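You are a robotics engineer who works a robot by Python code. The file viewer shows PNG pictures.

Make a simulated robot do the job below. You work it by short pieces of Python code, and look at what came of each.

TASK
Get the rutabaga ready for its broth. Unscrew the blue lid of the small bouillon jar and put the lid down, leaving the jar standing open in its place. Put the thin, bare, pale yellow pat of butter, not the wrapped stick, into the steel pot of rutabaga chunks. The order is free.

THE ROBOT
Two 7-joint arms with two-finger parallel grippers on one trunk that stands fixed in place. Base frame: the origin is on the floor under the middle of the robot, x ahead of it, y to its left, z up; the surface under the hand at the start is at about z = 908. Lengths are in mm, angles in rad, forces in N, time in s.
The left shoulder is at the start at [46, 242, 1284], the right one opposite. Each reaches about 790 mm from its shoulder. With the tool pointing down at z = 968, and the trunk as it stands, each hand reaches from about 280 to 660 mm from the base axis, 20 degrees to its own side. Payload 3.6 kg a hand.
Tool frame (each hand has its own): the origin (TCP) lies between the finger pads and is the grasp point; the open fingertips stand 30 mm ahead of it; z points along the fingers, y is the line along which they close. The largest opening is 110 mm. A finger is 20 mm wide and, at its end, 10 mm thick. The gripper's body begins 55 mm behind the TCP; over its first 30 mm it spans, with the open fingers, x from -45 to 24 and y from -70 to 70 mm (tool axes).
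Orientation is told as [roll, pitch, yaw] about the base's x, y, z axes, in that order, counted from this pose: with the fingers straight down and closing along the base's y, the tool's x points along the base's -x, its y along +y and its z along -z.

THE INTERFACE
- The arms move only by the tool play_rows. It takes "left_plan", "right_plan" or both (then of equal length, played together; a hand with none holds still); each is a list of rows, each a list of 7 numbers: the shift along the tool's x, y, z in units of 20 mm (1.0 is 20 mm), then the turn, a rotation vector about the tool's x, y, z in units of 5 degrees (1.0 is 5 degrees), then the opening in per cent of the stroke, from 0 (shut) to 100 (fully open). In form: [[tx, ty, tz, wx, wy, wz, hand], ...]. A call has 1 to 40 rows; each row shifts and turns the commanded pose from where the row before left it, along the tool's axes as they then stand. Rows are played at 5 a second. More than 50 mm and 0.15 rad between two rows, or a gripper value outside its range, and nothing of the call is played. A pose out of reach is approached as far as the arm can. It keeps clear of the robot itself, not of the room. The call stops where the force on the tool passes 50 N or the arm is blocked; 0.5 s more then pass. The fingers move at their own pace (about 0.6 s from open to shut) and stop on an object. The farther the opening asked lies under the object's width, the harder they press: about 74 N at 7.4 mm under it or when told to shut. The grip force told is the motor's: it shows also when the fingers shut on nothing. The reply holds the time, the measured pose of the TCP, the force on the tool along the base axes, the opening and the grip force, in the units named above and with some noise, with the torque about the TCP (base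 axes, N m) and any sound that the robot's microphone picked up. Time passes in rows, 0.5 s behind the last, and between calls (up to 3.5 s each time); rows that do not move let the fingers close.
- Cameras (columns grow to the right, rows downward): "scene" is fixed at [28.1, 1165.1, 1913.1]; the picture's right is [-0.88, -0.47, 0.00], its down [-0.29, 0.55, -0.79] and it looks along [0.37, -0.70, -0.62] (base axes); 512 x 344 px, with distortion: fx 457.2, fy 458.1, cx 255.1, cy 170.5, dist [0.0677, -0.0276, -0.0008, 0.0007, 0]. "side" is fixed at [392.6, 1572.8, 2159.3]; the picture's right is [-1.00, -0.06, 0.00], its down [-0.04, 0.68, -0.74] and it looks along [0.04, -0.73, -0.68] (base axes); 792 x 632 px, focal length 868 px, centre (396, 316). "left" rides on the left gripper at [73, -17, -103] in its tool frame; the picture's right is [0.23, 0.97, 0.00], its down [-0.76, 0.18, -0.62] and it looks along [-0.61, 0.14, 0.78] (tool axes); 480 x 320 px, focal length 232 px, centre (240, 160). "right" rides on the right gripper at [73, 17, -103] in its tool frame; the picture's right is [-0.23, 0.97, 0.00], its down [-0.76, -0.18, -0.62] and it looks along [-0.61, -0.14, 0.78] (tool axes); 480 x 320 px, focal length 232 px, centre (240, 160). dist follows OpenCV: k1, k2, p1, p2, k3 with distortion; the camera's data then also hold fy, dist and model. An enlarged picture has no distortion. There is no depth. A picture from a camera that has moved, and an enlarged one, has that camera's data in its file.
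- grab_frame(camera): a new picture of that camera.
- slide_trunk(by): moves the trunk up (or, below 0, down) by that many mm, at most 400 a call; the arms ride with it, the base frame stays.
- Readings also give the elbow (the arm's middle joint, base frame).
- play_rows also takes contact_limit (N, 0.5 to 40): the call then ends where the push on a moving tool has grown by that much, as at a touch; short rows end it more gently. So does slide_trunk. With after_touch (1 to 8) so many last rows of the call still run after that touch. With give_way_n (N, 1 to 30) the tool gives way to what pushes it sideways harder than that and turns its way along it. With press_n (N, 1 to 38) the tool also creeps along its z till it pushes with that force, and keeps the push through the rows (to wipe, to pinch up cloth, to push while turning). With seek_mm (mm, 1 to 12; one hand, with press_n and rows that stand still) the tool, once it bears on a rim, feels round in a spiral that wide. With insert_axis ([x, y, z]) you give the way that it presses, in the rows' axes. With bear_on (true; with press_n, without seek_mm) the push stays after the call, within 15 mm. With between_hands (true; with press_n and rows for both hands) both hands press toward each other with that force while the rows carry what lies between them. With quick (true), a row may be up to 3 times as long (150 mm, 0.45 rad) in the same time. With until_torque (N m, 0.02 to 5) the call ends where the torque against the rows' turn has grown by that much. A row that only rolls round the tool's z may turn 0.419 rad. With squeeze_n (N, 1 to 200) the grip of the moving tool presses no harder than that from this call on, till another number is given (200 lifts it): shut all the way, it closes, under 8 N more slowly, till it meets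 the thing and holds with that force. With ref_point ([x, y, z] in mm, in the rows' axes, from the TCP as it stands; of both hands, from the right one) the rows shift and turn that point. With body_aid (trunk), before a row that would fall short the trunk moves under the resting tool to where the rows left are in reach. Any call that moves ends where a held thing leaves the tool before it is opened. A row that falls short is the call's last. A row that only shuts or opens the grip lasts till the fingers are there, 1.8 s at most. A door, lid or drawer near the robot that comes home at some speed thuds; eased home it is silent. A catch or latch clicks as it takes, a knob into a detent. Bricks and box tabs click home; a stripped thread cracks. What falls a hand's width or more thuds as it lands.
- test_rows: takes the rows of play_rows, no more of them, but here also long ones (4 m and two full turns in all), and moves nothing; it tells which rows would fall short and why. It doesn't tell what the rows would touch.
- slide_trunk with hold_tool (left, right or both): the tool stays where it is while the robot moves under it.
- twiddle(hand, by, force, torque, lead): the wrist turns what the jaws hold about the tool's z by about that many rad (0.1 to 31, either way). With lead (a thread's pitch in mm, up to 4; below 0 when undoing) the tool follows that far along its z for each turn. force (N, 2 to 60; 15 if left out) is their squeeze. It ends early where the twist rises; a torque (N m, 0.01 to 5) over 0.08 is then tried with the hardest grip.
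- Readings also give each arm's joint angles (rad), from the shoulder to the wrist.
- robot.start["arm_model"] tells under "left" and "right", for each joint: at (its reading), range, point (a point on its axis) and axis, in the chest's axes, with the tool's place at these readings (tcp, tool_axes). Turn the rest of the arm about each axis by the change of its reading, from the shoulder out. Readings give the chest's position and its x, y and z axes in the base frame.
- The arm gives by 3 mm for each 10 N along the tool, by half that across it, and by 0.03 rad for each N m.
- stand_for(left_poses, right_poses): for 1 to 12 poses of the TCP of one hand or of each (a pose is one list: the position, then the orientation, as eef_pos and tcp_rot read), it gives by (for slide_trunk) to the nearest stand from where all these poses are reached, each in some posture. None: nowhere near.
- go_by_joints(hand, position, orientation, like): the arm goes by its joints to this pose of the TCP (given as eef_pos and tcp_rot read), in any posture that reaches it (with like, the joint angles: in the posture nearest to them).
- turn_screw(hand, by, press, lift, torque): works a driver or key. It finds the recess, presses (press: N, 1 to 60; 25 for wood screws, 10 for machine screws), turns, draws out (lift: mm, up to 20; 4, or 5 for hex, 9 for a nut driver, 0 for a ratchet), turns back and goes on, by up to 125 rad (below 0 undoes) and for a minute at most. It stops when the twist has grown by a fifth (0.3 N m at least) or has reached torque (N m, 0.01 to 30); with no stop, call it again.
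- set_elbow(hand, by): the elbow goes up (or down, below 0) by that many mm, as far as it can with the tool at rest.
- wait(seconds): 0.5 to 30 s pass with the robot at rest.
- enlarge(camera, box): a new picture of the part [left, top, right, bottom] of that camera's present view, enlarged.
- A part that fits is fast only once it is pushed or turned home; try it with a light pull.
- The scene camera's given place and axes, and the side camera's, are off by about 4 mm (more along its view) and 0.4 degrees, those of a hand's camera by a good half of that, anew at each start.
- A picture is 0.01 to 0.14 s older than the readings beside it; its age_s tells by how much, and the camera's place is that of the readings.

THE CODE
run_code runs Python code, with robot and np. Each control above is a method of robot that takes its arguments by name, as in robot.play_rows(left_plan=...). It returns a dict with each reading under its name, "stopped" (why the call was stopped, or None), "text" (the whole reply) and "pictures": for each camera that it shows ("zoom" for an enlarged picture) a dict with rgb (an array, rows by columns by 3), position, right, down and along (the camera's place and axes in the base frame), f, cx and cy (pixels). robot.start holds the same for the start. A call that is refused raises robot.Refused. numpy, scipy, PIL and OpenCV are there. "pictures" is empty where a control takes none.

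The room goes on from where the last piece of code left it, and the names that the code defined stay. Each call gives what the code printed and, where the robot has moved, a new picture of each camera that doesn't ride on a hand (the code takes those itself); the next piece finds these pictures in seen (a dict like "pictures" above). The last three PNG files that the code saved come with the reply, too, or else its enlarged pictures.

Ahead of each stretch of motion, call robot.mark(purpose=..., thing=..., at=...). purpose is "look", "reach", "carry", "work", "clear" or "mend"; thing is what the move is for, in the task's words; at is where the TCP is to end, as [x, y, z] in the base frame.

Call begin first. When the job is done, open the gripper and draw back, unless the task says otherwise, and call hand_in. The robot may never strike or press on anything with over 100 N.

Request:
begin()

```text
The code runs in /workdir/runs/start0.
t: 0.0
left_eef_pos: [456.9, 301.1, 1320.7]
left_tcp_rot: [0.0, 0.001, 0.001]
left_ft_force: [0.6, -0.1, 0.2]
left_ft_torque: [0.0, 0.0, 0.02]
left_width: 109.9
left_grasp_force: 0.2
left_joint angles: [2.419, 0.824, -1.977, 1.539, 2.861, -2.22, 1.45]
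left_elbow: [220.1, 452.3, 1436.3]
right_eef_pos: [444.1, -122.3, 1286.7]
right_tcp_rot: [0.002, -0.001, 0.0]
right_ft_force: [1.3, -0.1, 0.2]
right_ft_torque: [0.0, 0.0, 0.02]
right_width: 110.1
right_grasp_force: 0.1
right_joint angles: [2.215, 0.496, -1.735, 1.613, -1.758, 2.051, -2.733]
right_elbow: [293.5, -364.6, 1435.3]
trunk travel left (down, up): [-399.0, 364.0]
chest position: [27.2, 0.4, 1285.9]
chest axes: [[0.9973, 0.0, -0.0739], [0.0, 1.0, -0.0001], [0.0739, 0.0001, 0.9973]]
at 0 s; pictures: scene, side
```

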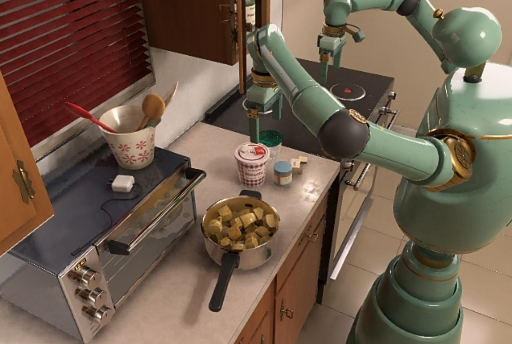

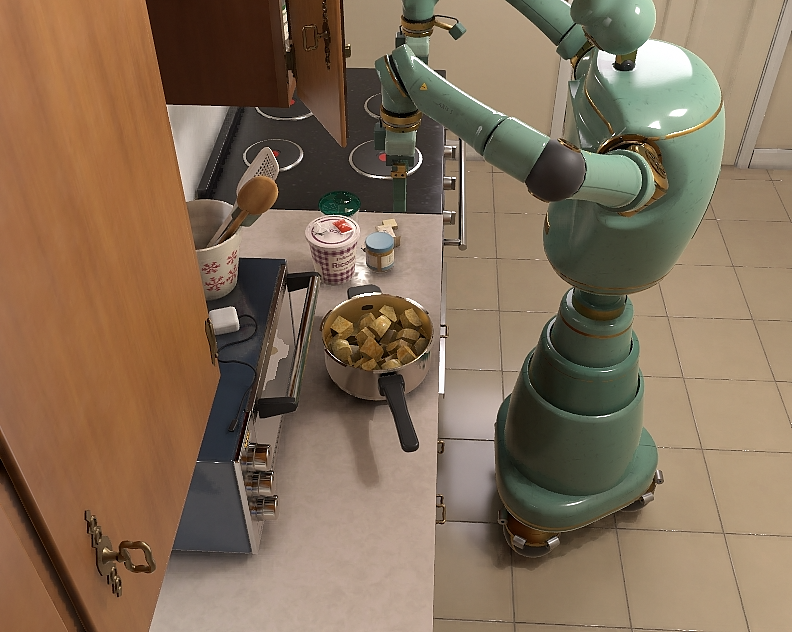

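```python
from PIL import Image
import json
def save(p,name,scale=1):
    im=Image.fromarray(p['rgb'])
    if scale!=1: im=im.resize((int(im.width*scale),int(im.height*scale)),Image.LANCZOS)
    im.save(name)
print(robot.start.keys())
print(robot.start['arm_model'])
z1=robot.enlarge(camera='side',box=[295,180,427,290])['pictures']['zoom']
z2=robot.enlarge(camera='scene',box=[228,125,320,195])['pictures']['zoom']
save(z1,'z1.png');save(z2,'z2.png')
for z in (z1,z2): print({k:(v if k!='rgb' else v.shape) for k,v in z.items()})
```

```text
dict_keys(['stopped', 'text', 't', 'left_eef_pos', 'left_tcp_rot', 'left_ft_force', 'left_ft_torque', 'left_width', 'left_grasp_force', 'left_joint angles', 'left_elbow', 'right_eef_pos', 'right_tcp_rot', 'right_ft_force', 'right_ft_torque', 'right_width', 'right_grasp_force', 'right_joint angles', 'right_elbow', 'trunk travel left (down, up)', 'chest position', 'chest axes', 'pictures', 'arm_model'])
{'left': {'at': [2.41972, 0.82414, -1.97728, 1.53886, 2.8599, -2.22093, 1.45054], 'range': [[-1.15192, 2.96706], [-0.40143, 2.56563], [-2.56563, 2.56563], [0.03491, 2.51327], [-2.86234, 2.86234], [-2.86234, 2.86234], [-3.00197, 3.00197]], 'point': [[19.4, 173.6, 0.2], [19.4, 241.6, 0.2], [61.4, 310.3, 48.0], [181.0, 452.4, 166.5], [263.0, 419.0, 205.3], [411.1, 301.5, 256.4], [415.2, 301.5, 201.6]], 'axis': [[0.0, -1.0, -0.0001], [-0.7509, -0.0001, 0.6604], [-0.4486, -0.7339, -0.5101], [0.4981, 0.2686, -0.8245], [-0.756, 0.6001, -0.2612], [-0.8947, -0.1046, 0.4344], [-0.075, 0.0002, 0.9972]], 'slides': [False, False, False, False, False, False, False], 'tcp': [425.3, 301.5, 66.9], 'tool_axes': [[-0.9972, -0.001, -0.075], [-0.001, 1.0, -0.0003], [0.075, -0.0002, -0.9972]]}, 'right': {'at': [2.21412, 0.49655, -1.73503, 1.61216, -1.75772, 2.05076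, -2.73284], 'range': [[-1.15192, 2.96706], [-0.40143, 2.56563], [-2.56563, 2.56563], [0.03491, 2.51327], [-2.86234, 2.86234], [-2.86234, 2.86234], [-3.00197, 3.00197]], 'point': [[19.4, -173.8, 0.2], [19.4, -241.8, 0.2], [85.2, -286.4, 49.6], [252.6, -365.2, 169.3], [314.6, -296.3, 196.8], [401.7, -122.7, 222.1], [405.7, -122.7, 167.2]], 'axis': [[0.0, -1.0, -0.0001], [0.6002, 0.0001, -0.7998], [0.7033, -0.4764, 0.5277], [-0.5298, 0.1437, 0.8358], [0.4446, 0.8863, 0.1294], [-0.3068, 0.7947, -0.5237], [0.0734, 0.0005, -0.9973]], 'slides': [False, False, False, False, False, False, False], 'tcp': [415.7, -122.6, 32.6], 'tool_axes': [[-0.9973, -0.0002, -0.0734], [-0.0003, 1.0, 0.0005], [0.0734, 0.0005, -0.9973]]}}
{'position': array([ 392.6, 1572.8, 2159.3]), 'right': array([-0.9984, -0.0568,  0.    ]), 'down': array([-0.0384,  0.6759, -0.736 ]), 'along': array([ 0.0418, -0.7348, -0.6769]), 'f': 4988.2, 'cx': 597.1, 'cy': 781.4, 'age_s': 0.114, 'rgb': (632, 792, 3)}
{'position': array([  28.1, 1165.1, 1913.1]), 'right': array([-0.8844, -0.4667,  0.    ]), 'down': array([-0.2876,  0.5451, -0.7875]), 'along': array([ 0.3675, -0.6965, -0.6163]), 'f': 2264.2, 'cx': 162.5, 'cy': 224.5, 'age_s': 0.072, 'rgb': (346, 512, 3)}
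at 0 s; pictures: z1.png, z2.png
```

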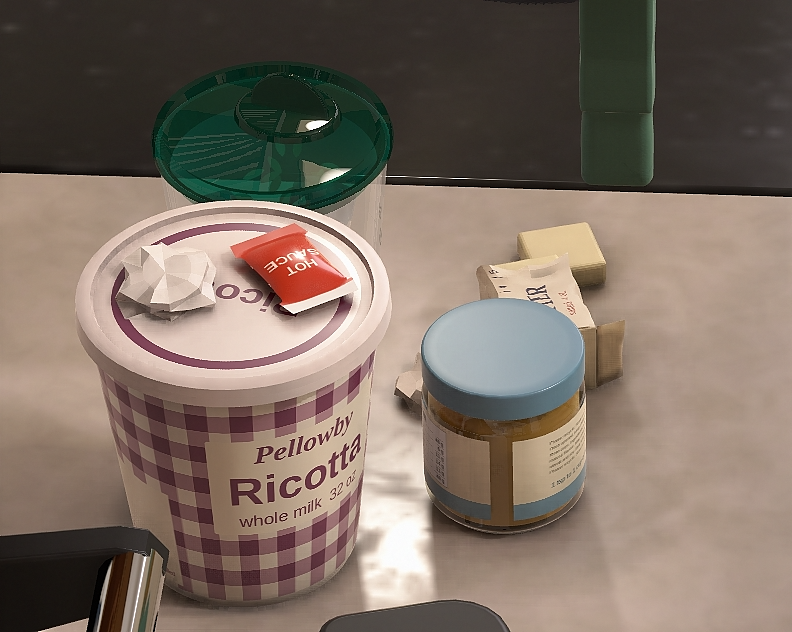

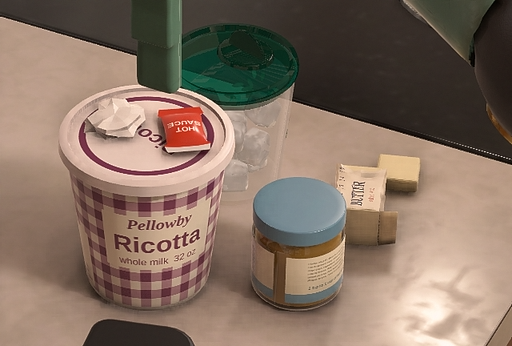

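```python
L0=robot.grab_frame(camera='left')['pictures']['left']
R0=robot.grab_frame(camera='right')['pictures']['right']
save(L0,'L0.png',2);save(R0,'R0.png',2)
for z in (L0,R0): print({k:(v if k!='rgb' else v.shape) for k,v in z.items()})
```

```text
{'position': array([ 383.4,  284.7, 1423.2]), 'right': array([-0.2284,  0.9736, -0.0015]), 'down': array([0.7609, 0.1795, 0.6236]), 'along': array([ 0.6074,  0.1413, -0.7818]), 'f': 232.5, 'cx': 240.0, 'cy': 160.0, 'age_s': 0.018, 'rgb': (320, 480, 3)}
{'position': array([ 371.6, -104.7, 1389.6]), 'right': array([2.278e-01, 9.737e-01, 2.000e-04]), 'down': array([ 0.7618, -0.1783,  0.6228]), 'along': array([ 0.6065, -0.1417, -0.7823]), 'f': 232.5, 'cx': 240.0, 'cy': 160.0, 'age_s': 0.039, 'rgb': (320, 480, 3)}
at 0 s; pictures: L0.png, R0.png
```

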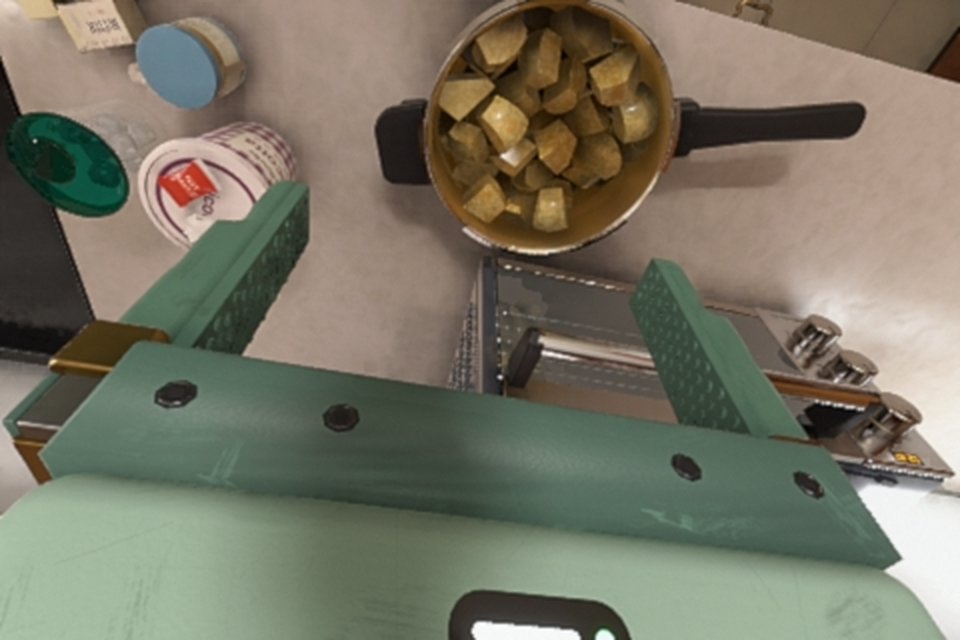

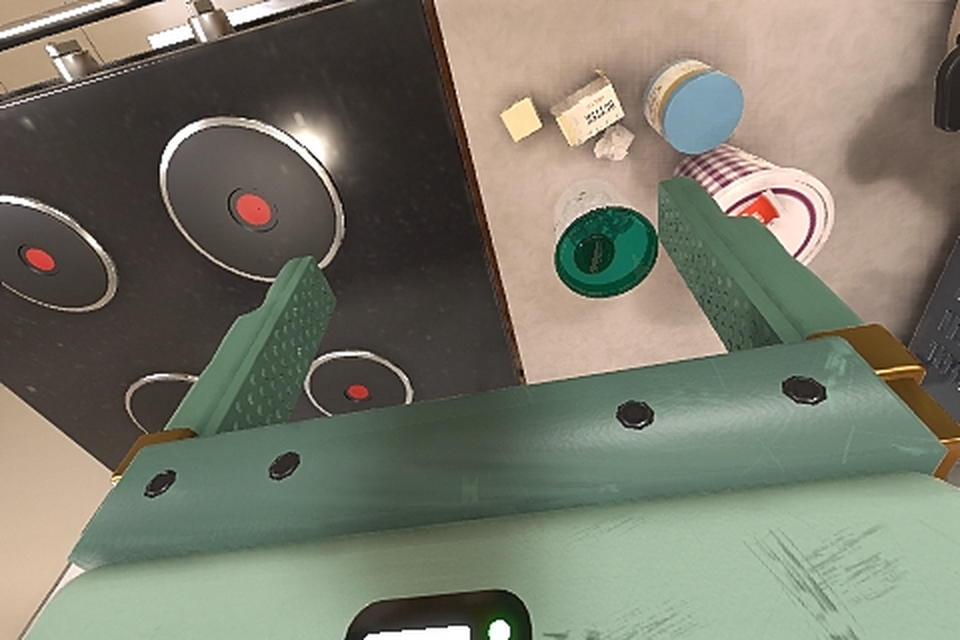

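```python
zr=robot.enlarge(camera='right',box=[240,10,390,110])['pictures']['zoom']
zl=robot.enlarge(camera='left',box=[0,0,165,110])['pictures']['zoom']
save(zr,'zr.png',2);save(zl,'zl.png',2)
for z in (zr,zl): print({k:(v if k!='rgb' else v.shape) for k,v in z.items()})
def ray(p,u,v):
    d=np.array(p['along'])+np.array(p['right'])*(u-p['cx'])/p['f']+np.array(p['down'])*(v-p['cy'])/p.get('fy',p['f'])
    return np.array(p['position'],float),d/np.linalg.norm(d)
def atz(p,u,v,z):
    o,d=ray(p,u,v); return o+d*(z-o[2])/d[2]
def proj(p,X):
    X=np.array(X,float)-p['position']
    return np.stack([p['cx']+p['f']*(X@p['right'])/(X@p['along']),p['cy']+p['f']*(X@p['down'])/(X@p['along'])],-1)
def tri(*obs):
    A=np.zeros((3,3));b=np.zeros(3)
    for p,u,v in obs:
        o,d=ray(p,u,v);M=np.eye(3)-np.outer(d,d);A+=M;b+=M@o
    X=np.linalg.solve(A,b)
    res=[]
    for p,u,v in obs:
        o,d=ray(p,u,v);res.append(np.linalg.norm(np.cross(X-o,d)))
    return X.round(1),np.round(res,1)
print(tri((z1,503,347),(z2,299,206),(R0,352,55),(L0,88,33)))
print(tri((z1,503,347),(z2,299,206)))
print(tri((R0,352,55),(L0,88,33)))
```

```text
{'position': array([ 371.6, -104.7, 1389.6]), 'right': array([2.278e-01, 9.737e-01, 2.000e-04]), 'down': array([ 0.7618, -0.1783,  0.6228]), 'along': array([ 0.6065, -0.1417, -0.7823]), 'f': 744.0, 'cx': 0.0, 'cy': 480.0, 'age_s': 0.039, 'rgb': (320, 480, 3)}
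{'position': array([ 383.4,  284.7, 1423.2]), 'right': array([-0.2284,  0.9736, -0.0015]), 'down': array([0.7609, 0.1795, 0.6236]), 'along': array([ 0.6074,  0.1413, -0.7818]), 'f': 676.4, 'cx': 698.2, 'cy': 465.5, 'age_s': 0.018, 'rgb': (320, 480, 3)}
(array([514.7,  51.3, 982.1]), array([1. , 3.1, 0.6, 2.7]))
(array([516.2,  40.6, 973.6]), array([0.9, 0.9]))
(array([515.9,  51.7, 982.1]), array([1.6, 1.6]))
at 0 s; pictures: zr.png, zl.png
```

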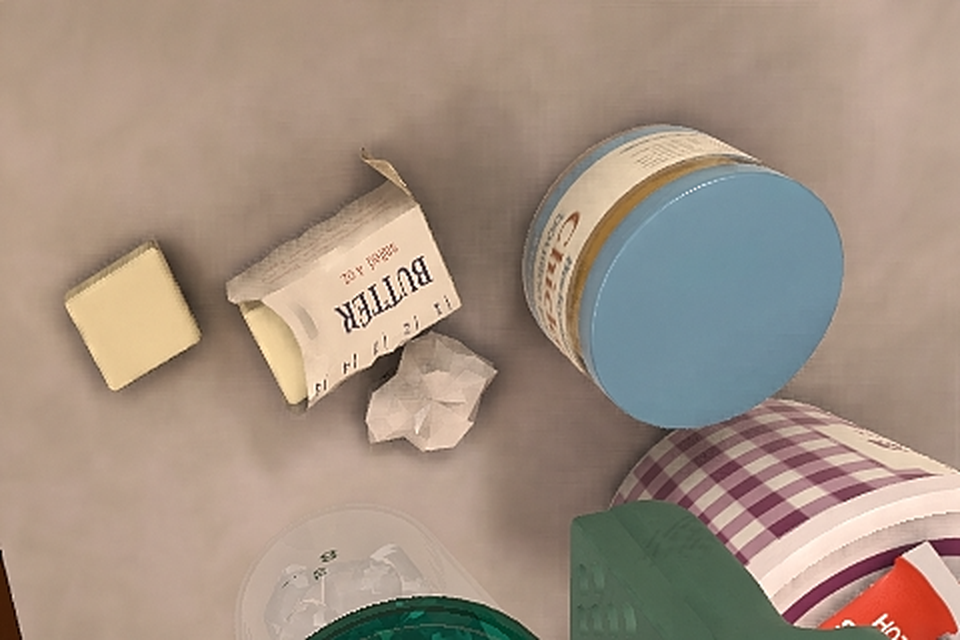

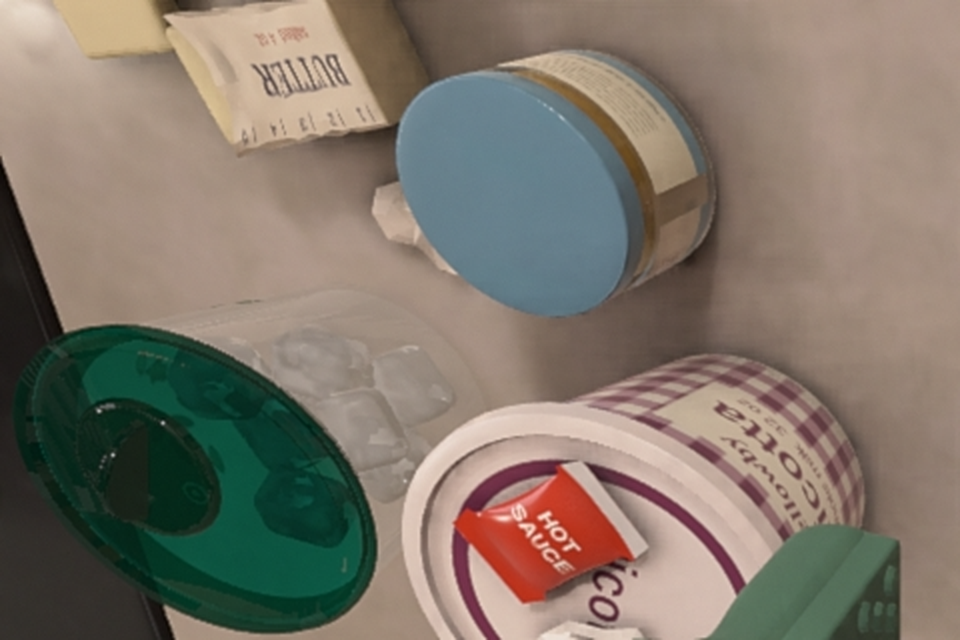

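```python
import cv2
from scipy.optimize import least_squares
def bluemask(p,seed=None):
    a=p['rgb'].astype(int)
    a=cv2.GaussianBlur(p['rgb'],(3,3),0).astype(int)
    m=((a[...,2]-a[...,0])>6)&(a[...,2]>=a[...,1]-4)&(a[...,2]>45)
    m=cv2.morphologyEx(m.astype(np.uint8),cv2.MORPH_OPEN,np.ones((3,3),np.uint8))
    n,lab,st,c=cv2.connectedComponentsWithStats(m)
    k=lab[seed[1],seed[0]] if seed else 1+np.argmax(st[1:,4])
    m=(lab==k).astype(np.uint8)
    cs,_=cv2.findContours(m,cv2.RETR_EXTERNAL,cv2.CHAIN_APPROX_NONE)
    return max(cs,key=len)[:,0,:].astype(float)
th=np.linspace(0,2*np.pi,120,endpoint=False)
def circ(x,y,z,r): return np.stack([x+r*np.cos(th),y+r*np.sin(th),z+0*th],-1)
def hullres(p,c,x,y,z,r,h):
    P=proj(p,np.vstack([circ(x,y,z,r),circ(x,y,z-h,r)]))
    from scipy.spatial import ConvexHull
    E=ConvexHull(P).equations
    d=(c@E[:,:2].T+E[:,2]).max(1)
    return d*np.linalg.norm(np.array([x,y,z])-p['position'])/p['f']
views=[(z1,(503,347)),(z2,(299,206)),(zr,(355,150)),(zl,(260,95))]
cs=[bluemask(p,s)+0.5 for p,s in views]
ims=[]
for (p,s),c in zip(views,cs):
    for zt in (975,980):
        r=least_squares(lambda q:hullres(p,c[::3],q[0],q[1],zt,q[2],q[3]),[515,50,32,14],loss='soft_l1',f_scale=.5)
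        print(zt,r.x.round(1),np.std(r.fun).round(2))
    im=p['rgb'].copy()
    for u,v in c: im[int(v),int(u)]=(255,0,0)
    ims.append(cv2.resize(im,(600,420)))
Image.fromarray(np.vstack([np.hstack(ims[:2]),np.hstack(ims[2:])])).save('a.png')
print('pat', [atz(zr,u/2,v/2,918).round(1) for u,v in [(66,302),(155,248),(201,338),(113,391)]])
print('pat side',[atz(z1,u,v,918).round(1) for u,v in [(518,233),(587,221),(606,262)]])
print('pat scene',[atz(z2,u,v,918).round(1) for u,v in [(379,154),(420,157),(418,181),(377,177)]])
print(tri((zr,113/2,391/2),(z1,518,233),(z2,379,154),(zl,88/2,56/2)))
```

```text
975 [515.7  41.3  30.7  10.2] 2.09
980 [515.2  47.7  30.5  10.2] 2.08
975 [515.1  41.9  29.7  10.8] 1.82
980 [512.5  47.9  29.5  10.7] 1.81
975 [521.6  54.3  31.6   9.4] 0.32
980 [519.8  52.4  31.2   9.3] 0.32
975 [522.3  47.6  31.4   8.9] 0.92
980 [520.7  50.3  31.    8.8] 0.91
pat [array([ 496.3, -113.5,  918. ]), array([487.6, -85. , 918. ]), array([515.8, -75.6, 918. ]), array([ 525.3, -104.5,  918. ])]
pat side [array([ 521.4, -110.5,  918. ]), array([ 493.2, -120.6,  918. ]), array([483.6, -92.5, 918. ])]
pat scene [array([ 518.9, -109.7,  918. ]), array([ 490.5, -120.4,  918. ]), array([480.4, -92.3, 918. ]), array([508.8, -82.8, 918. ])]
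(array([ 522. , -104.5,  922. ]), array([1.9, 1. , 4.8, 4. ]))
at 0 s; pictures: a.png
```

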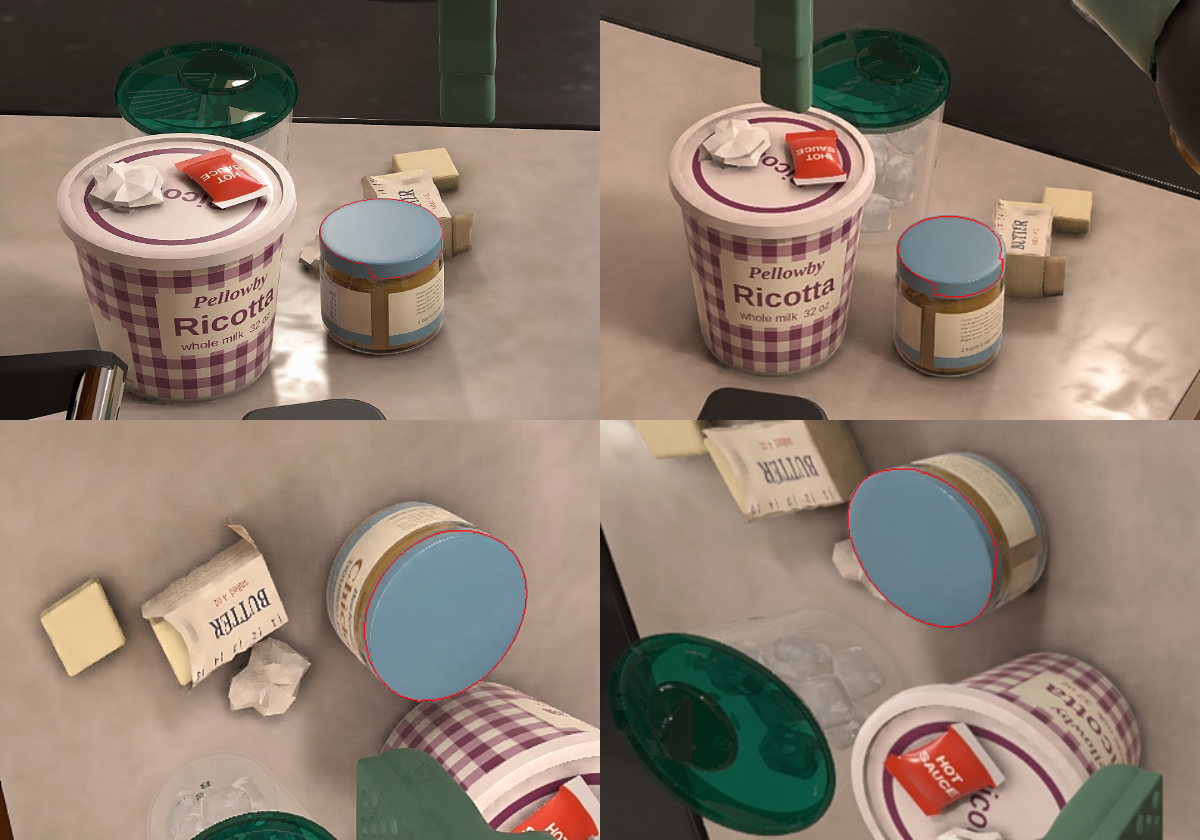

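```python
print('sauce corner',tri((z1,231,248),(z2,161,107),(zl,455/2,522/2)), tri((z1,297,224),(z2,200,108),(zl,560/2,466/2)))
print('sauce corner alt',tri((z1,297,224),(z2,200,108),(zl,455/2,522/2)), tri((z1,231,248),(z2,161,107),(zl,526/2,603/2)),tri((z1,355,290),(z2,207,149),(zl,582/2,462/2)))
def fitc(p,pts,z,s=1):
    P=np.array([atz(p,u/s,v/s,z)[:2] for u,v in pts])
    r=least_squares(lambda q:np.linalg.norm(P-q[:2],axis=1)-q[2],[*P.mean(0),50])
    return r.x.round(1),np.abs(r.fun).max().round(1)
for z in (1020,1030,1040):
    print('ric',z,fitc(z1,[(78,290),(234,200),(391,290),(234,372),(120,230),(350,230)],z),fitc(z2,[(58,130),(146,84),(234,130),(146,180)],z),fitc(zl,[(403,530),(430,450),(480,413),(540,403),(650,445),(740,520),(440,630)],z,2))
for z in (1000,1010,1020,1030):
    print('green',z,fitc(z1,[(153,133),(272,62),(393,133),(272,203)],z),fitc(R0,[(556,255),(606,208),(658,245),(608,297),(570,285),(645,280)],z,2),fitc(zl,[(15,400),(100,326),(250,370),(365,500),(290,632),(120,575)],z,2))
zp=robot.enlarge(camera='side',box=[300,270,460,410])['pictures']['zoom']
zp2=robot.enlarge(camera='left',box=[170,0,380,140])['pictures']['zoom']
save(zp,'zp.png');save(zp2,'zp2.png',2)
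S0=robot.start['pictures']['side']
print('counter edge',[atz(S0,u,v,908).round(0) for u,v in [(443,214),(440,330),(434,630),(300,211)]])
print('stove edge',[atz(R0,u/2,v/2,908).round(0) for u,v in [(437,0),(525,380)]])
zc=robot.enlarge(camera='side',box=[150,0,480,263])['pictures']['zoom'];save(zc,'zc.png')
```

```text
sauce corner (array([ 620.5,   31.9, 1010.7]), array([0.9, 6.9, 7.8])) (array([ 576.6,   82.1, 1055.3]), array([13.1,  5.8, 13.3]))
sauce corner alt (array([ 592.6,   49.6, 1036.9]), array([0.4, 4.4, 4.1])) (array([ 614.8,   65.9, 1038.4]), array([2. , 5. , 3.6])) (array([ 567.3,   87.1, 1034.9]), array([0.2, 3.4, 3.2]))
ric 1020 (array([616.2,  66.7,  56.5]), np.float64(3.5)) (array([618.6,  69.9,  57.5]), np.float64(2.0)) (array([620.6,  79.2,  57.3]), np.float64(1.5))
ric 1030 (array([614.3,  79.9,  56. ]), np.float64(3.5)) (array([612. ,  82.2,  56.9]), np.float64(2.0)) (array([614.8,  84.3,  55.9]), np.float64(1.5))
ric 1040 (array([612.3,  93.2,  55.5]), np.float64(3.4)) (array([605.3,  94.4,  56.2]), np.float64(2.0)) (array([608.9,  89.4,  54.5]), np.float64(1.4))
green 1000 (array([615.4, -61.9,  48.3]), np.float64(0.3)) (array([624.2, -37.2,  49.2]), np.float64(2.1)) (array([624.9, -49.7,  50.2]), np.float64(1.2))
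green 1010 (array([613.5, -47.8,  47.9]), np.float64(0.3)) (array([617.7, -38.9,  47.9]), np.float64(2.0)) (array([619.2, -41.8,  49. ]), np.float64(1.1))
green 1020 (array([611.5, -33.7,  47.5]), np.float64(0.3)) (array([611.2, -40.6,  46.7]), np.float64(2.0)) (array([613.5, -33.9,  47.8]), np.float64(1.1))
green 1030 (array([609.6, -19.6,  47. ]), np.float64(0.3)) (array([604.7, -42.4,  45.4]), np.float64(1.9)) (array([607.8, -26. ,  46.7]), np.float64(1.1))
counter edge [array([ 376., -159.,  908.]), array([375., 252., 908.]), array([372., 919., 908.]), array([ 726., -152.,  908.])]
stove edge [array([ 396., -148.,  908.]), array([ 870., -153.,  908.])]
at 0 s; pictures: zp.png, zp2.png, zc.png
```

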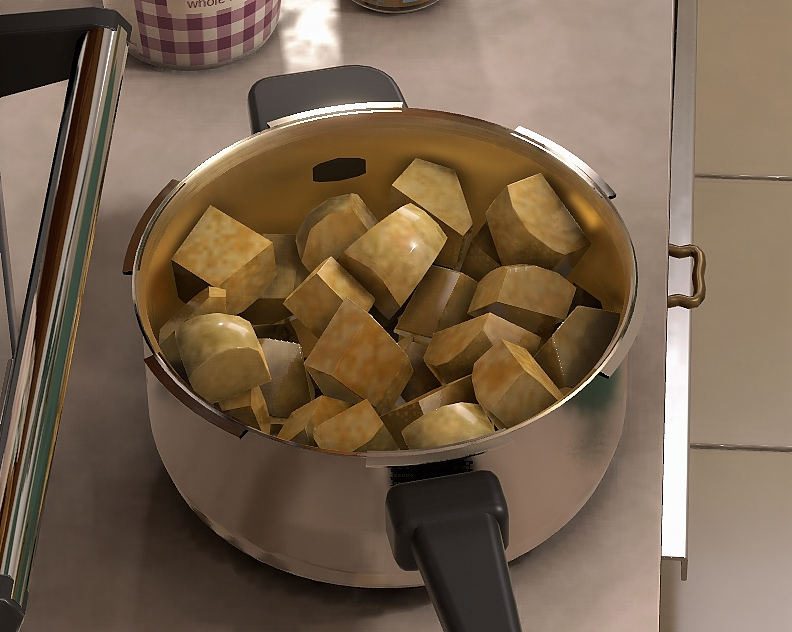

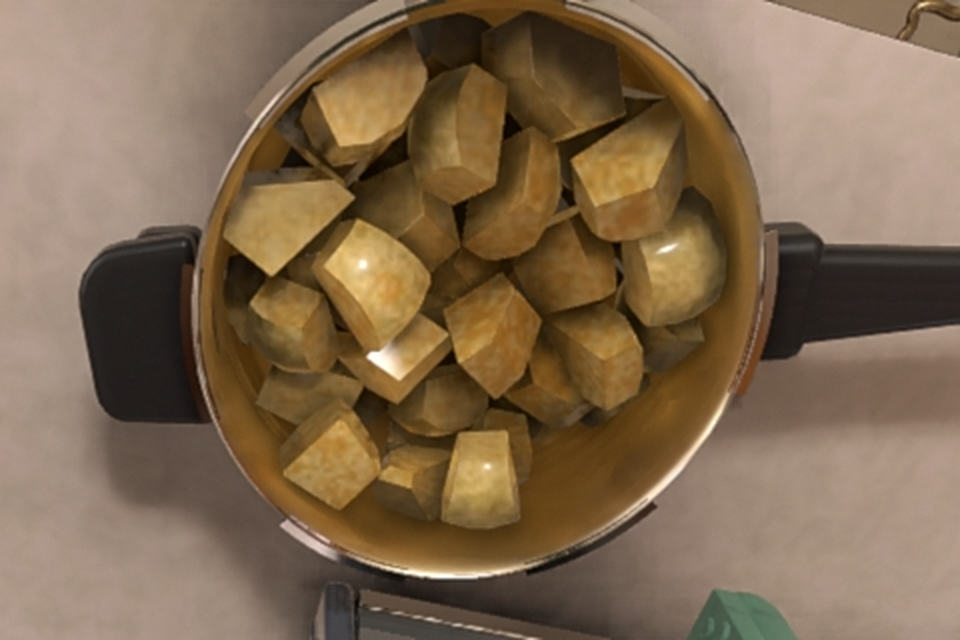

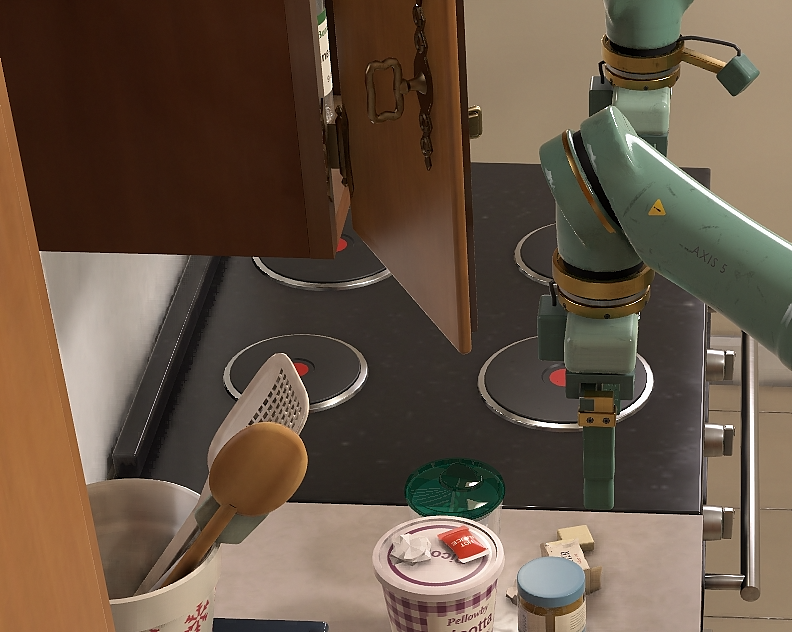

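```python
zs=robot.enlarge(camera='scene',box=[130,0,310,120])['pictures']['zoom'];save(zs,'zs.png',2)
for z in (1010,1020,1030,1040,1050):
    print('pot',z,fitc(zp,[(133,280),(385,108),(637,285),(385,457),(200,168),(570,165),(230,422),(560,410)],z),fitc(zp2,[(196,300),(250,135),(700,90),(765,250),(690,460),(470,578),(270,490)],z,2))
print('chunk',tri((zp,414,246),(zp2,362/2,264/2)),tri((zp,346,297),(zp2,500/2,400/2)),tri((zp,212,205),(zp2,340/2,510/2)))
C0=robot.start['pictures']['scene']
print('door',tri((zc,466,353),(C0,242,94)))
zg=robot.enlarge(camera='side',box=[340,30,500,220])['pictures']['zoom'];save(zg,'zg.png')
zg2=robot.enlarge(camera='scene',box=[220,0,400,160])['pictures']['zoom'];save(zg2,'zg2.png',2)
```

```text
pot 1010 (array([496.3, 369.6, 107.2]), np.float64(1.1)) (array([500.8, 373.1, 106.3]), np.float64(2.5))
pot 1020 (array([495.4, 380.1, 106.2]), np.float64(1.1)) (array([497.9, 371. , 103.8]), np.float64(2.4))
pot 1030 (array([494.5, 390.5, 105.3]), np.float64(1.1)) (array([495.1, 368.8, 101.2]), np.float64(2.3))
pot 1040 (array([493.5, 401. , 104.4]), np.float64(1.0)) (array([492.3, 366.7,  98.6]), np.float64(2.3))
pot 1050 (array([492.6, 411.5, 103.4]), np.float64(1.0)) (array([489.4, 364.5,  96. ]), np.float64(2.2))
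chunk (array([489.6, 326.5, 988.1]), array([2.4, 2.4])) (array([ 516. ,  389.2, 1017.4]), array([4.9, 4.9])) (array([ 576. ,  339.3, 1020.8]), array([3.3, 3.3]))
door (array([ 562.5,  226.4, 1325.9]), array([0.5, 0.5]))
at 0 s; pictures: zs.png, zg.png, zg2.png
```

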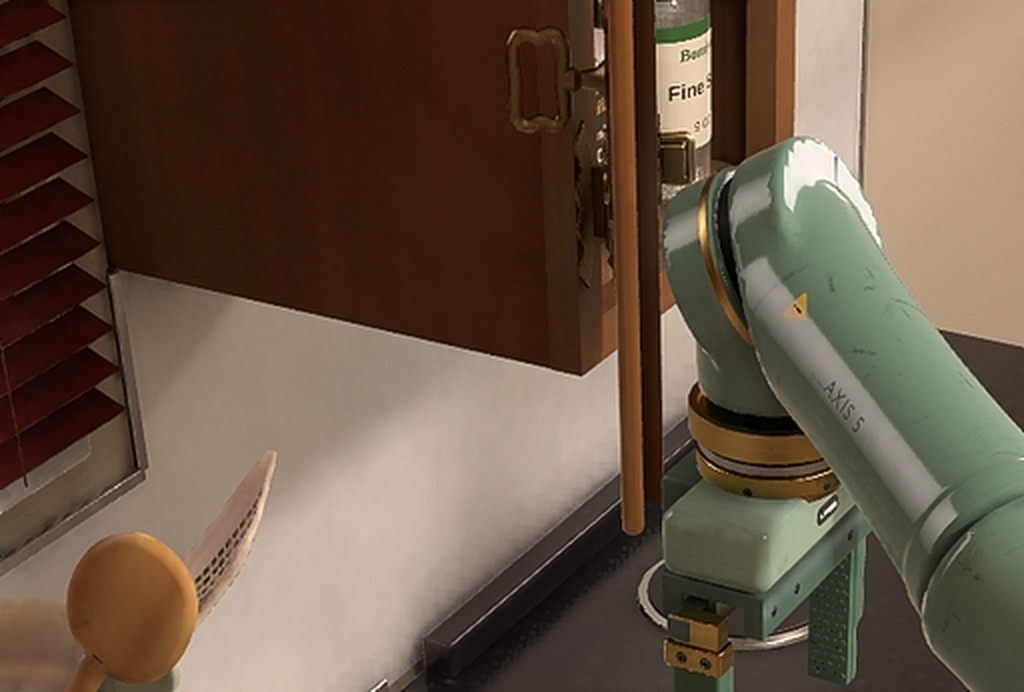

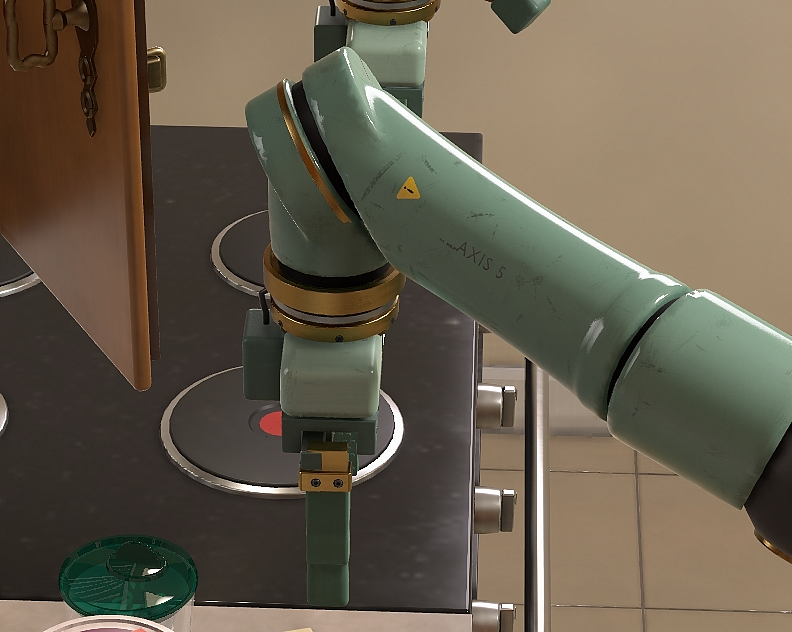

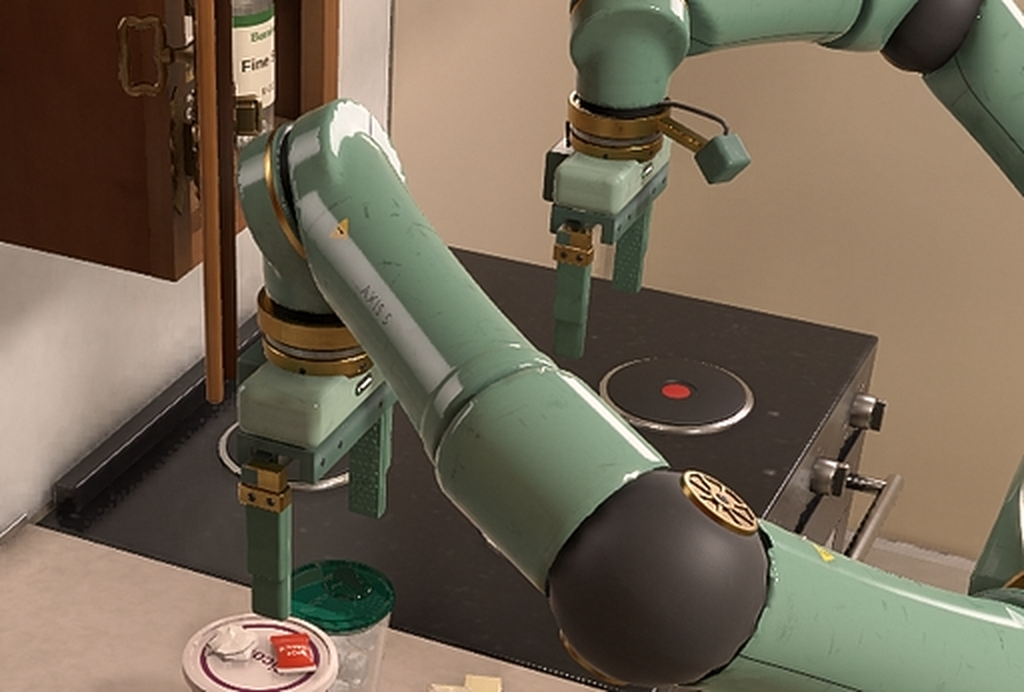

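```python
from scipy.spatial.transform import Rotation as Rot, Slerp
B=np.diag([-1.,1,-1])
def RM(rpy): return Rot.from_euler('xyz',rpy).as_matrix()@B
def RPY(R): return Rot.from_matrix(R@B).as_euler('xyz')
D=np.deg2rad
def Rz(a): return Rot.from_euler('z',D(a)).as_matrix()
def Ry(a): return Rot.from_euler('y',D(a)).as_matrix()
def Rx(a): return Rot.from_euler('x',D(a)).as_matrix()
def down(yaw): return Rz(yaw)@B
def sidep(az,pitch): return Rz(az)@Ry(-(90-pitch))@B
print(sidep(0,15).round(2))
def pose(p,R): return [float(v) for v in p]+[float(v) for v in RPY(R)]
for nm,l,r in [('pat',[pose((504,-97,940),down(-72.5))],None),('pat2',[pose((504,-97,940),down(107.5))],None),
   ('lid',[pose((518,51,998),down(a)) for a in (-25,20,65)],None),('hold',None,[pose((499,53,943),sidep(-8,15)),pose((420,63,965),sidep(-8,15))]),
   ('potR',None,[pose((480,340,1045),down(0))]),('potL',[pose((490,370,1045),down(-72))],None)]:
    kw={}
    if l: kw['left_poses']=l
    if r: kw['right_poses']=r
    print(nm,robot.stand_for(**kw)['text'])
za=robot.enlarge(camera='scene',box=[300,10,390,90])['pictures']['zoom'];save(za,'za.png',2)
zb=robot.enlarge(camera='scene',box=[225,70,315,150])['pictures']['zoom'];save(zb,'zb.png',2)
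zd=robot.enlarge(camera='side',box=[370,0,502,105])['pictures']['zoom'];save(zd,'zd.png')
print('stick',[atz(zr,u/2,v/2,940).round(0) for u,v in [(228,290),(308,406),(461,305),(420,205),(364,150)]])
print('paper',[atz(zr,u/2,v/2,920).round(0) for u,v in [(370,440),(497,372),(437,333),(450,450)]])
```

```text
[[-0.26  0.    0.97]
 [ 0.    1.    0.  ]
 [-0.97  0.   -0.26]]
pat by: None
pat2 by: None
lid by: -100.0
hold by: -100.0
potR by: None
potL by: 0.0
stick [array([498., -68., 940.]), array([536., -49., 940.]), array([517.,  -3., 940.]), array([488., -13., 940.]), array([471., -27., 940.])]
paper [array([558., -28., 920.]), array([546.,  11., 920.]), array([530.,  -6., 920.]), array([567.,  -4., 920.])]
at 0 s; pictures: scene, side, za.png, zb.png, zd.png
```

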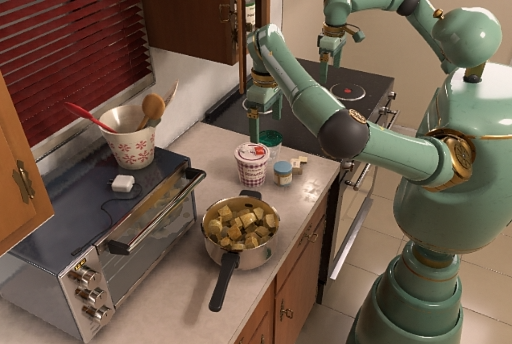

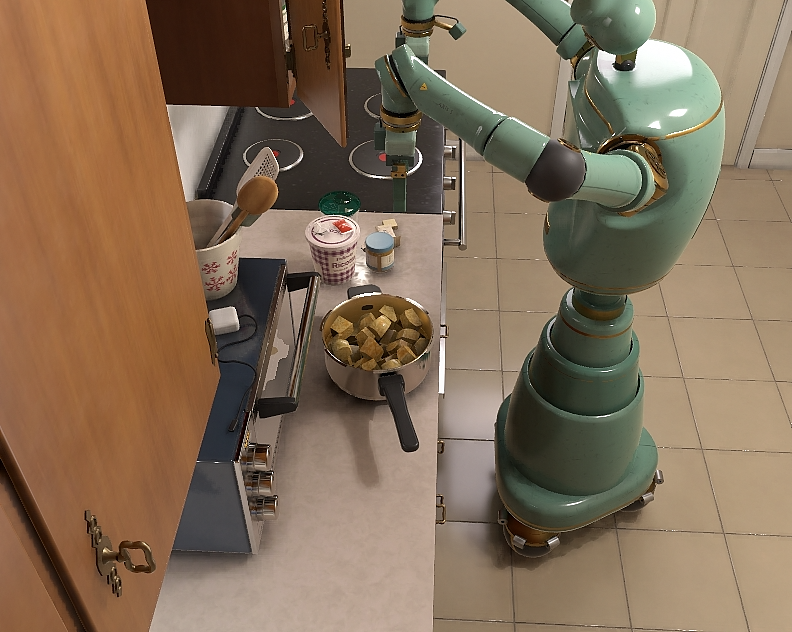

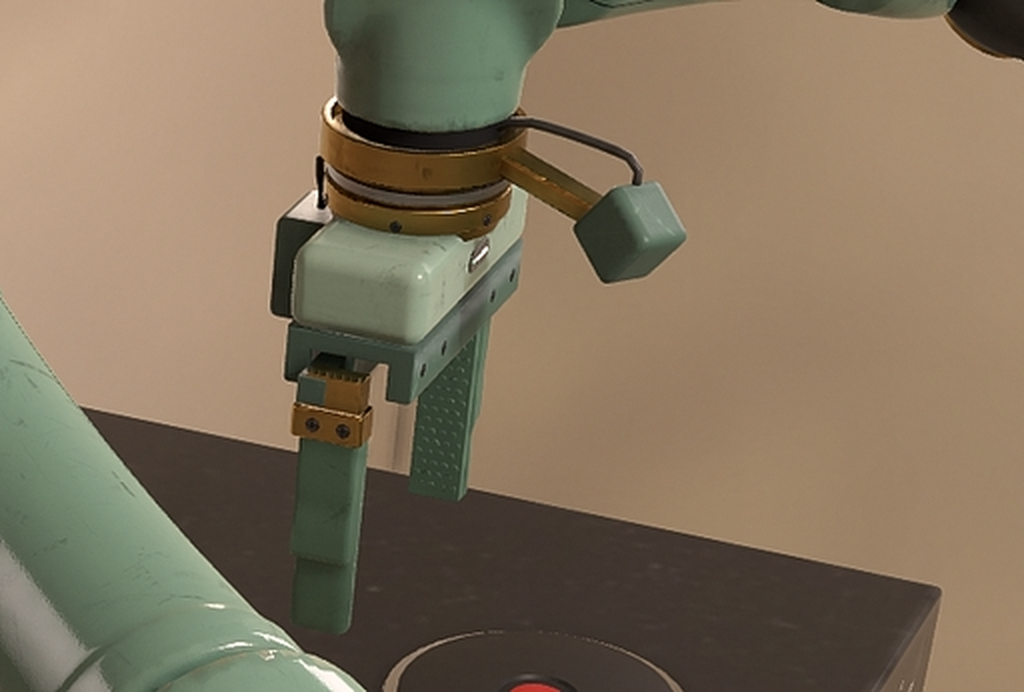

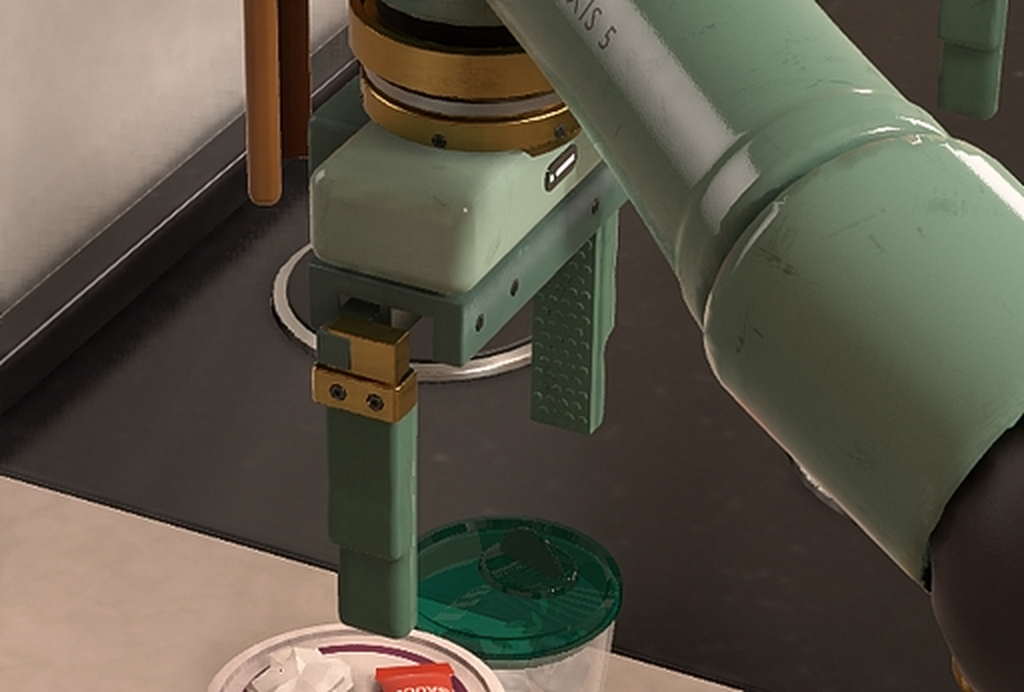

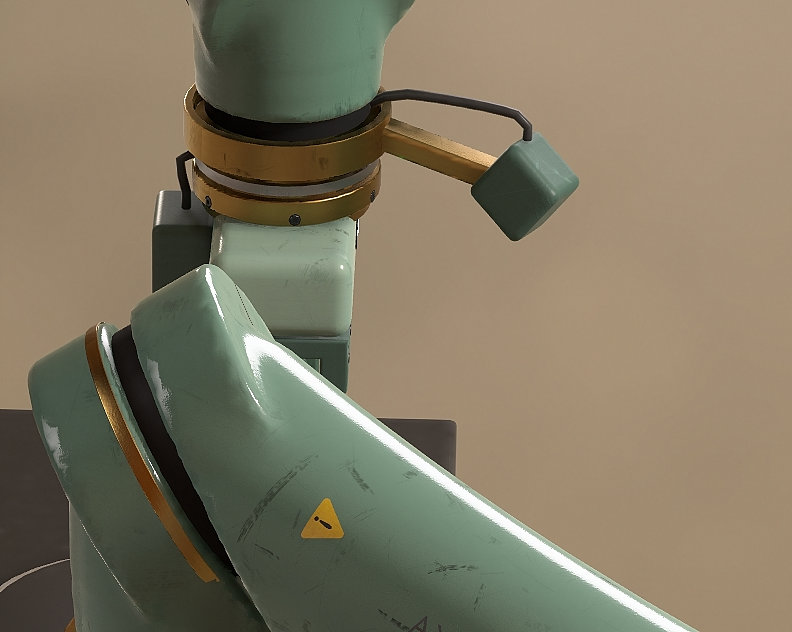

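```python
def lean(R,az,t):
    # fingers lean to point toward azimuth az by t degrees
    return Rz(az)@Ry(-t)@Rz(-az)@R
tip=np.array([504,-97,911.])
for yaw in (-72.5,107.5):
  for az,t in [(-72.5,8),(-72.5,12),(-72.5,16),(-72.5,22),(-55,8),(-55,12),(-55,16),(-55,20)]:
    R=lean(down(yaw),az,t);p=tip-30*R[:,2]
    print(yaw,az,t,robot.stand_for(left_poses=[pose(p,R)])['text'],robot.stand_for(left_poses=[pose(p,R),pose(p+[0,0,60],R)])['text'])
print('lid R',robot.stand_for(right_poses=[pose((518,51,998),down(a)) for a in (-25,20,65)])['text'])
for az,pt,roll in [(-8,35,0),(-8,40,0),(-8,15,180),(-25,35,0),(-25,15,180)]:
    R=sidep(az,pt)@Rz(roll);p=np.array([518,51,936])-20*R[:,2]
    print(az,pt,roll,'R',robot.stand_for(right_poses=[pose(p,R)])['text'],'L',robot.stand_for(left_poses=[pose(p,R)])['text'])
# gripper geometry from the left hand's camera and the fixed cameras
tl=np.array(robot.start['left_eef_pos'])
def atx(p,u,v,x):
    o,d=ray(p,u,v); return o+d*(x-o[0])/d[0]
for xx in (21,22,23,24):
    print(xx,[(atx(L0,u/2,v/2,tl[0]-xx)-tl).round(1) for u,v in [(140,342),(822,447),(45,455),(901,558)]])
print('finger',[(atx(L0,u/2,v/2,tl[0]-10)-tl).round(1) for u,v in [(280,182),(306,185),(217,222),(240,222),(125,322),(178,347)]])
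```

```text
-72.5 -72.5 8 by: -300.0 by: 0.0
-72.5 -72.5 12 by: -300.0 by: -300.0
-72.5 -72.5 16 by: -300.0 by: -300.0
-72.5 -72.5 22 by: -300.0 by: -300.0
-72.5 -55 8 by: -300.0 by: 0.0
-72.5 -55 12 by: -300.0 by: -300.0
-72.5 -55 16 by: -300.0 by: -300.0
-72.5 -55 20 by: -300.0 by: -300.0
107.5 -72.5 8 by: 0.0 by: 0.0
107.5 -72.5 12 by: 0.0 by: 0.0
107.5 -72.5 16 by: -300.0 by: -300.0
107.5 -72.5 22 by: -300.0 by: -300.0
107.5 -55 8 by: 0.0 by: 0.0
107.5 -55 12 by: -300.0 by: -300.0
107.5 -55 16 by: -300.0 by: -300.0
107.5 -55 20 by: -300.0 by: -300.0
lid R by: -200.0
-8 35 0 R by: -100.0 L by: 0.0
-8 40 0 R by: -100.0 L by: 0.0
-8 15 180 R by: -100.0 L by: 0.0
-25 35 0 R by: -100.0 L by: 0.0
-25 15 180 R by: -200.0 L by: 0.0
21 [array([-21. , -52.8,  53.8]), array([-21. ,  57.1,  52.8]), array([-21. , -52.5,  72.3]), array([-21. ,  57.7,  71.7])]
22 [array([-22. , -52.1,  54.8]), array([-22. ,  55.7,  53.8]), array([-22. , -51.9,  72.9]), array([-22. ,  56.3,  72.3])]
23 [array([-23. , -51.4,  55.7]), array([-23. ,  54.3,  54.7]), array([-23. , -51.2,  73.5]), array([-23. ,  54.8,  72.8])]
24 [array([-24. , -50.7,  56.6]), array([-24. ,  52.9,  55.6]), array([-24. , -50.5,  74. ]), array([-24. ,  53.4,  73.4])]
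finger [array([-10. , -60.2, -25.4]), array([-10. , -53.4, -27. ]), array([-10. , -65.7,   2. ]), array([-10. , -61.3,  -0.1]), array([-10. , -65. ,  39.6]), array([-10. , -54.6,  43.4])]
at 0 s; pictures: scene, side
```

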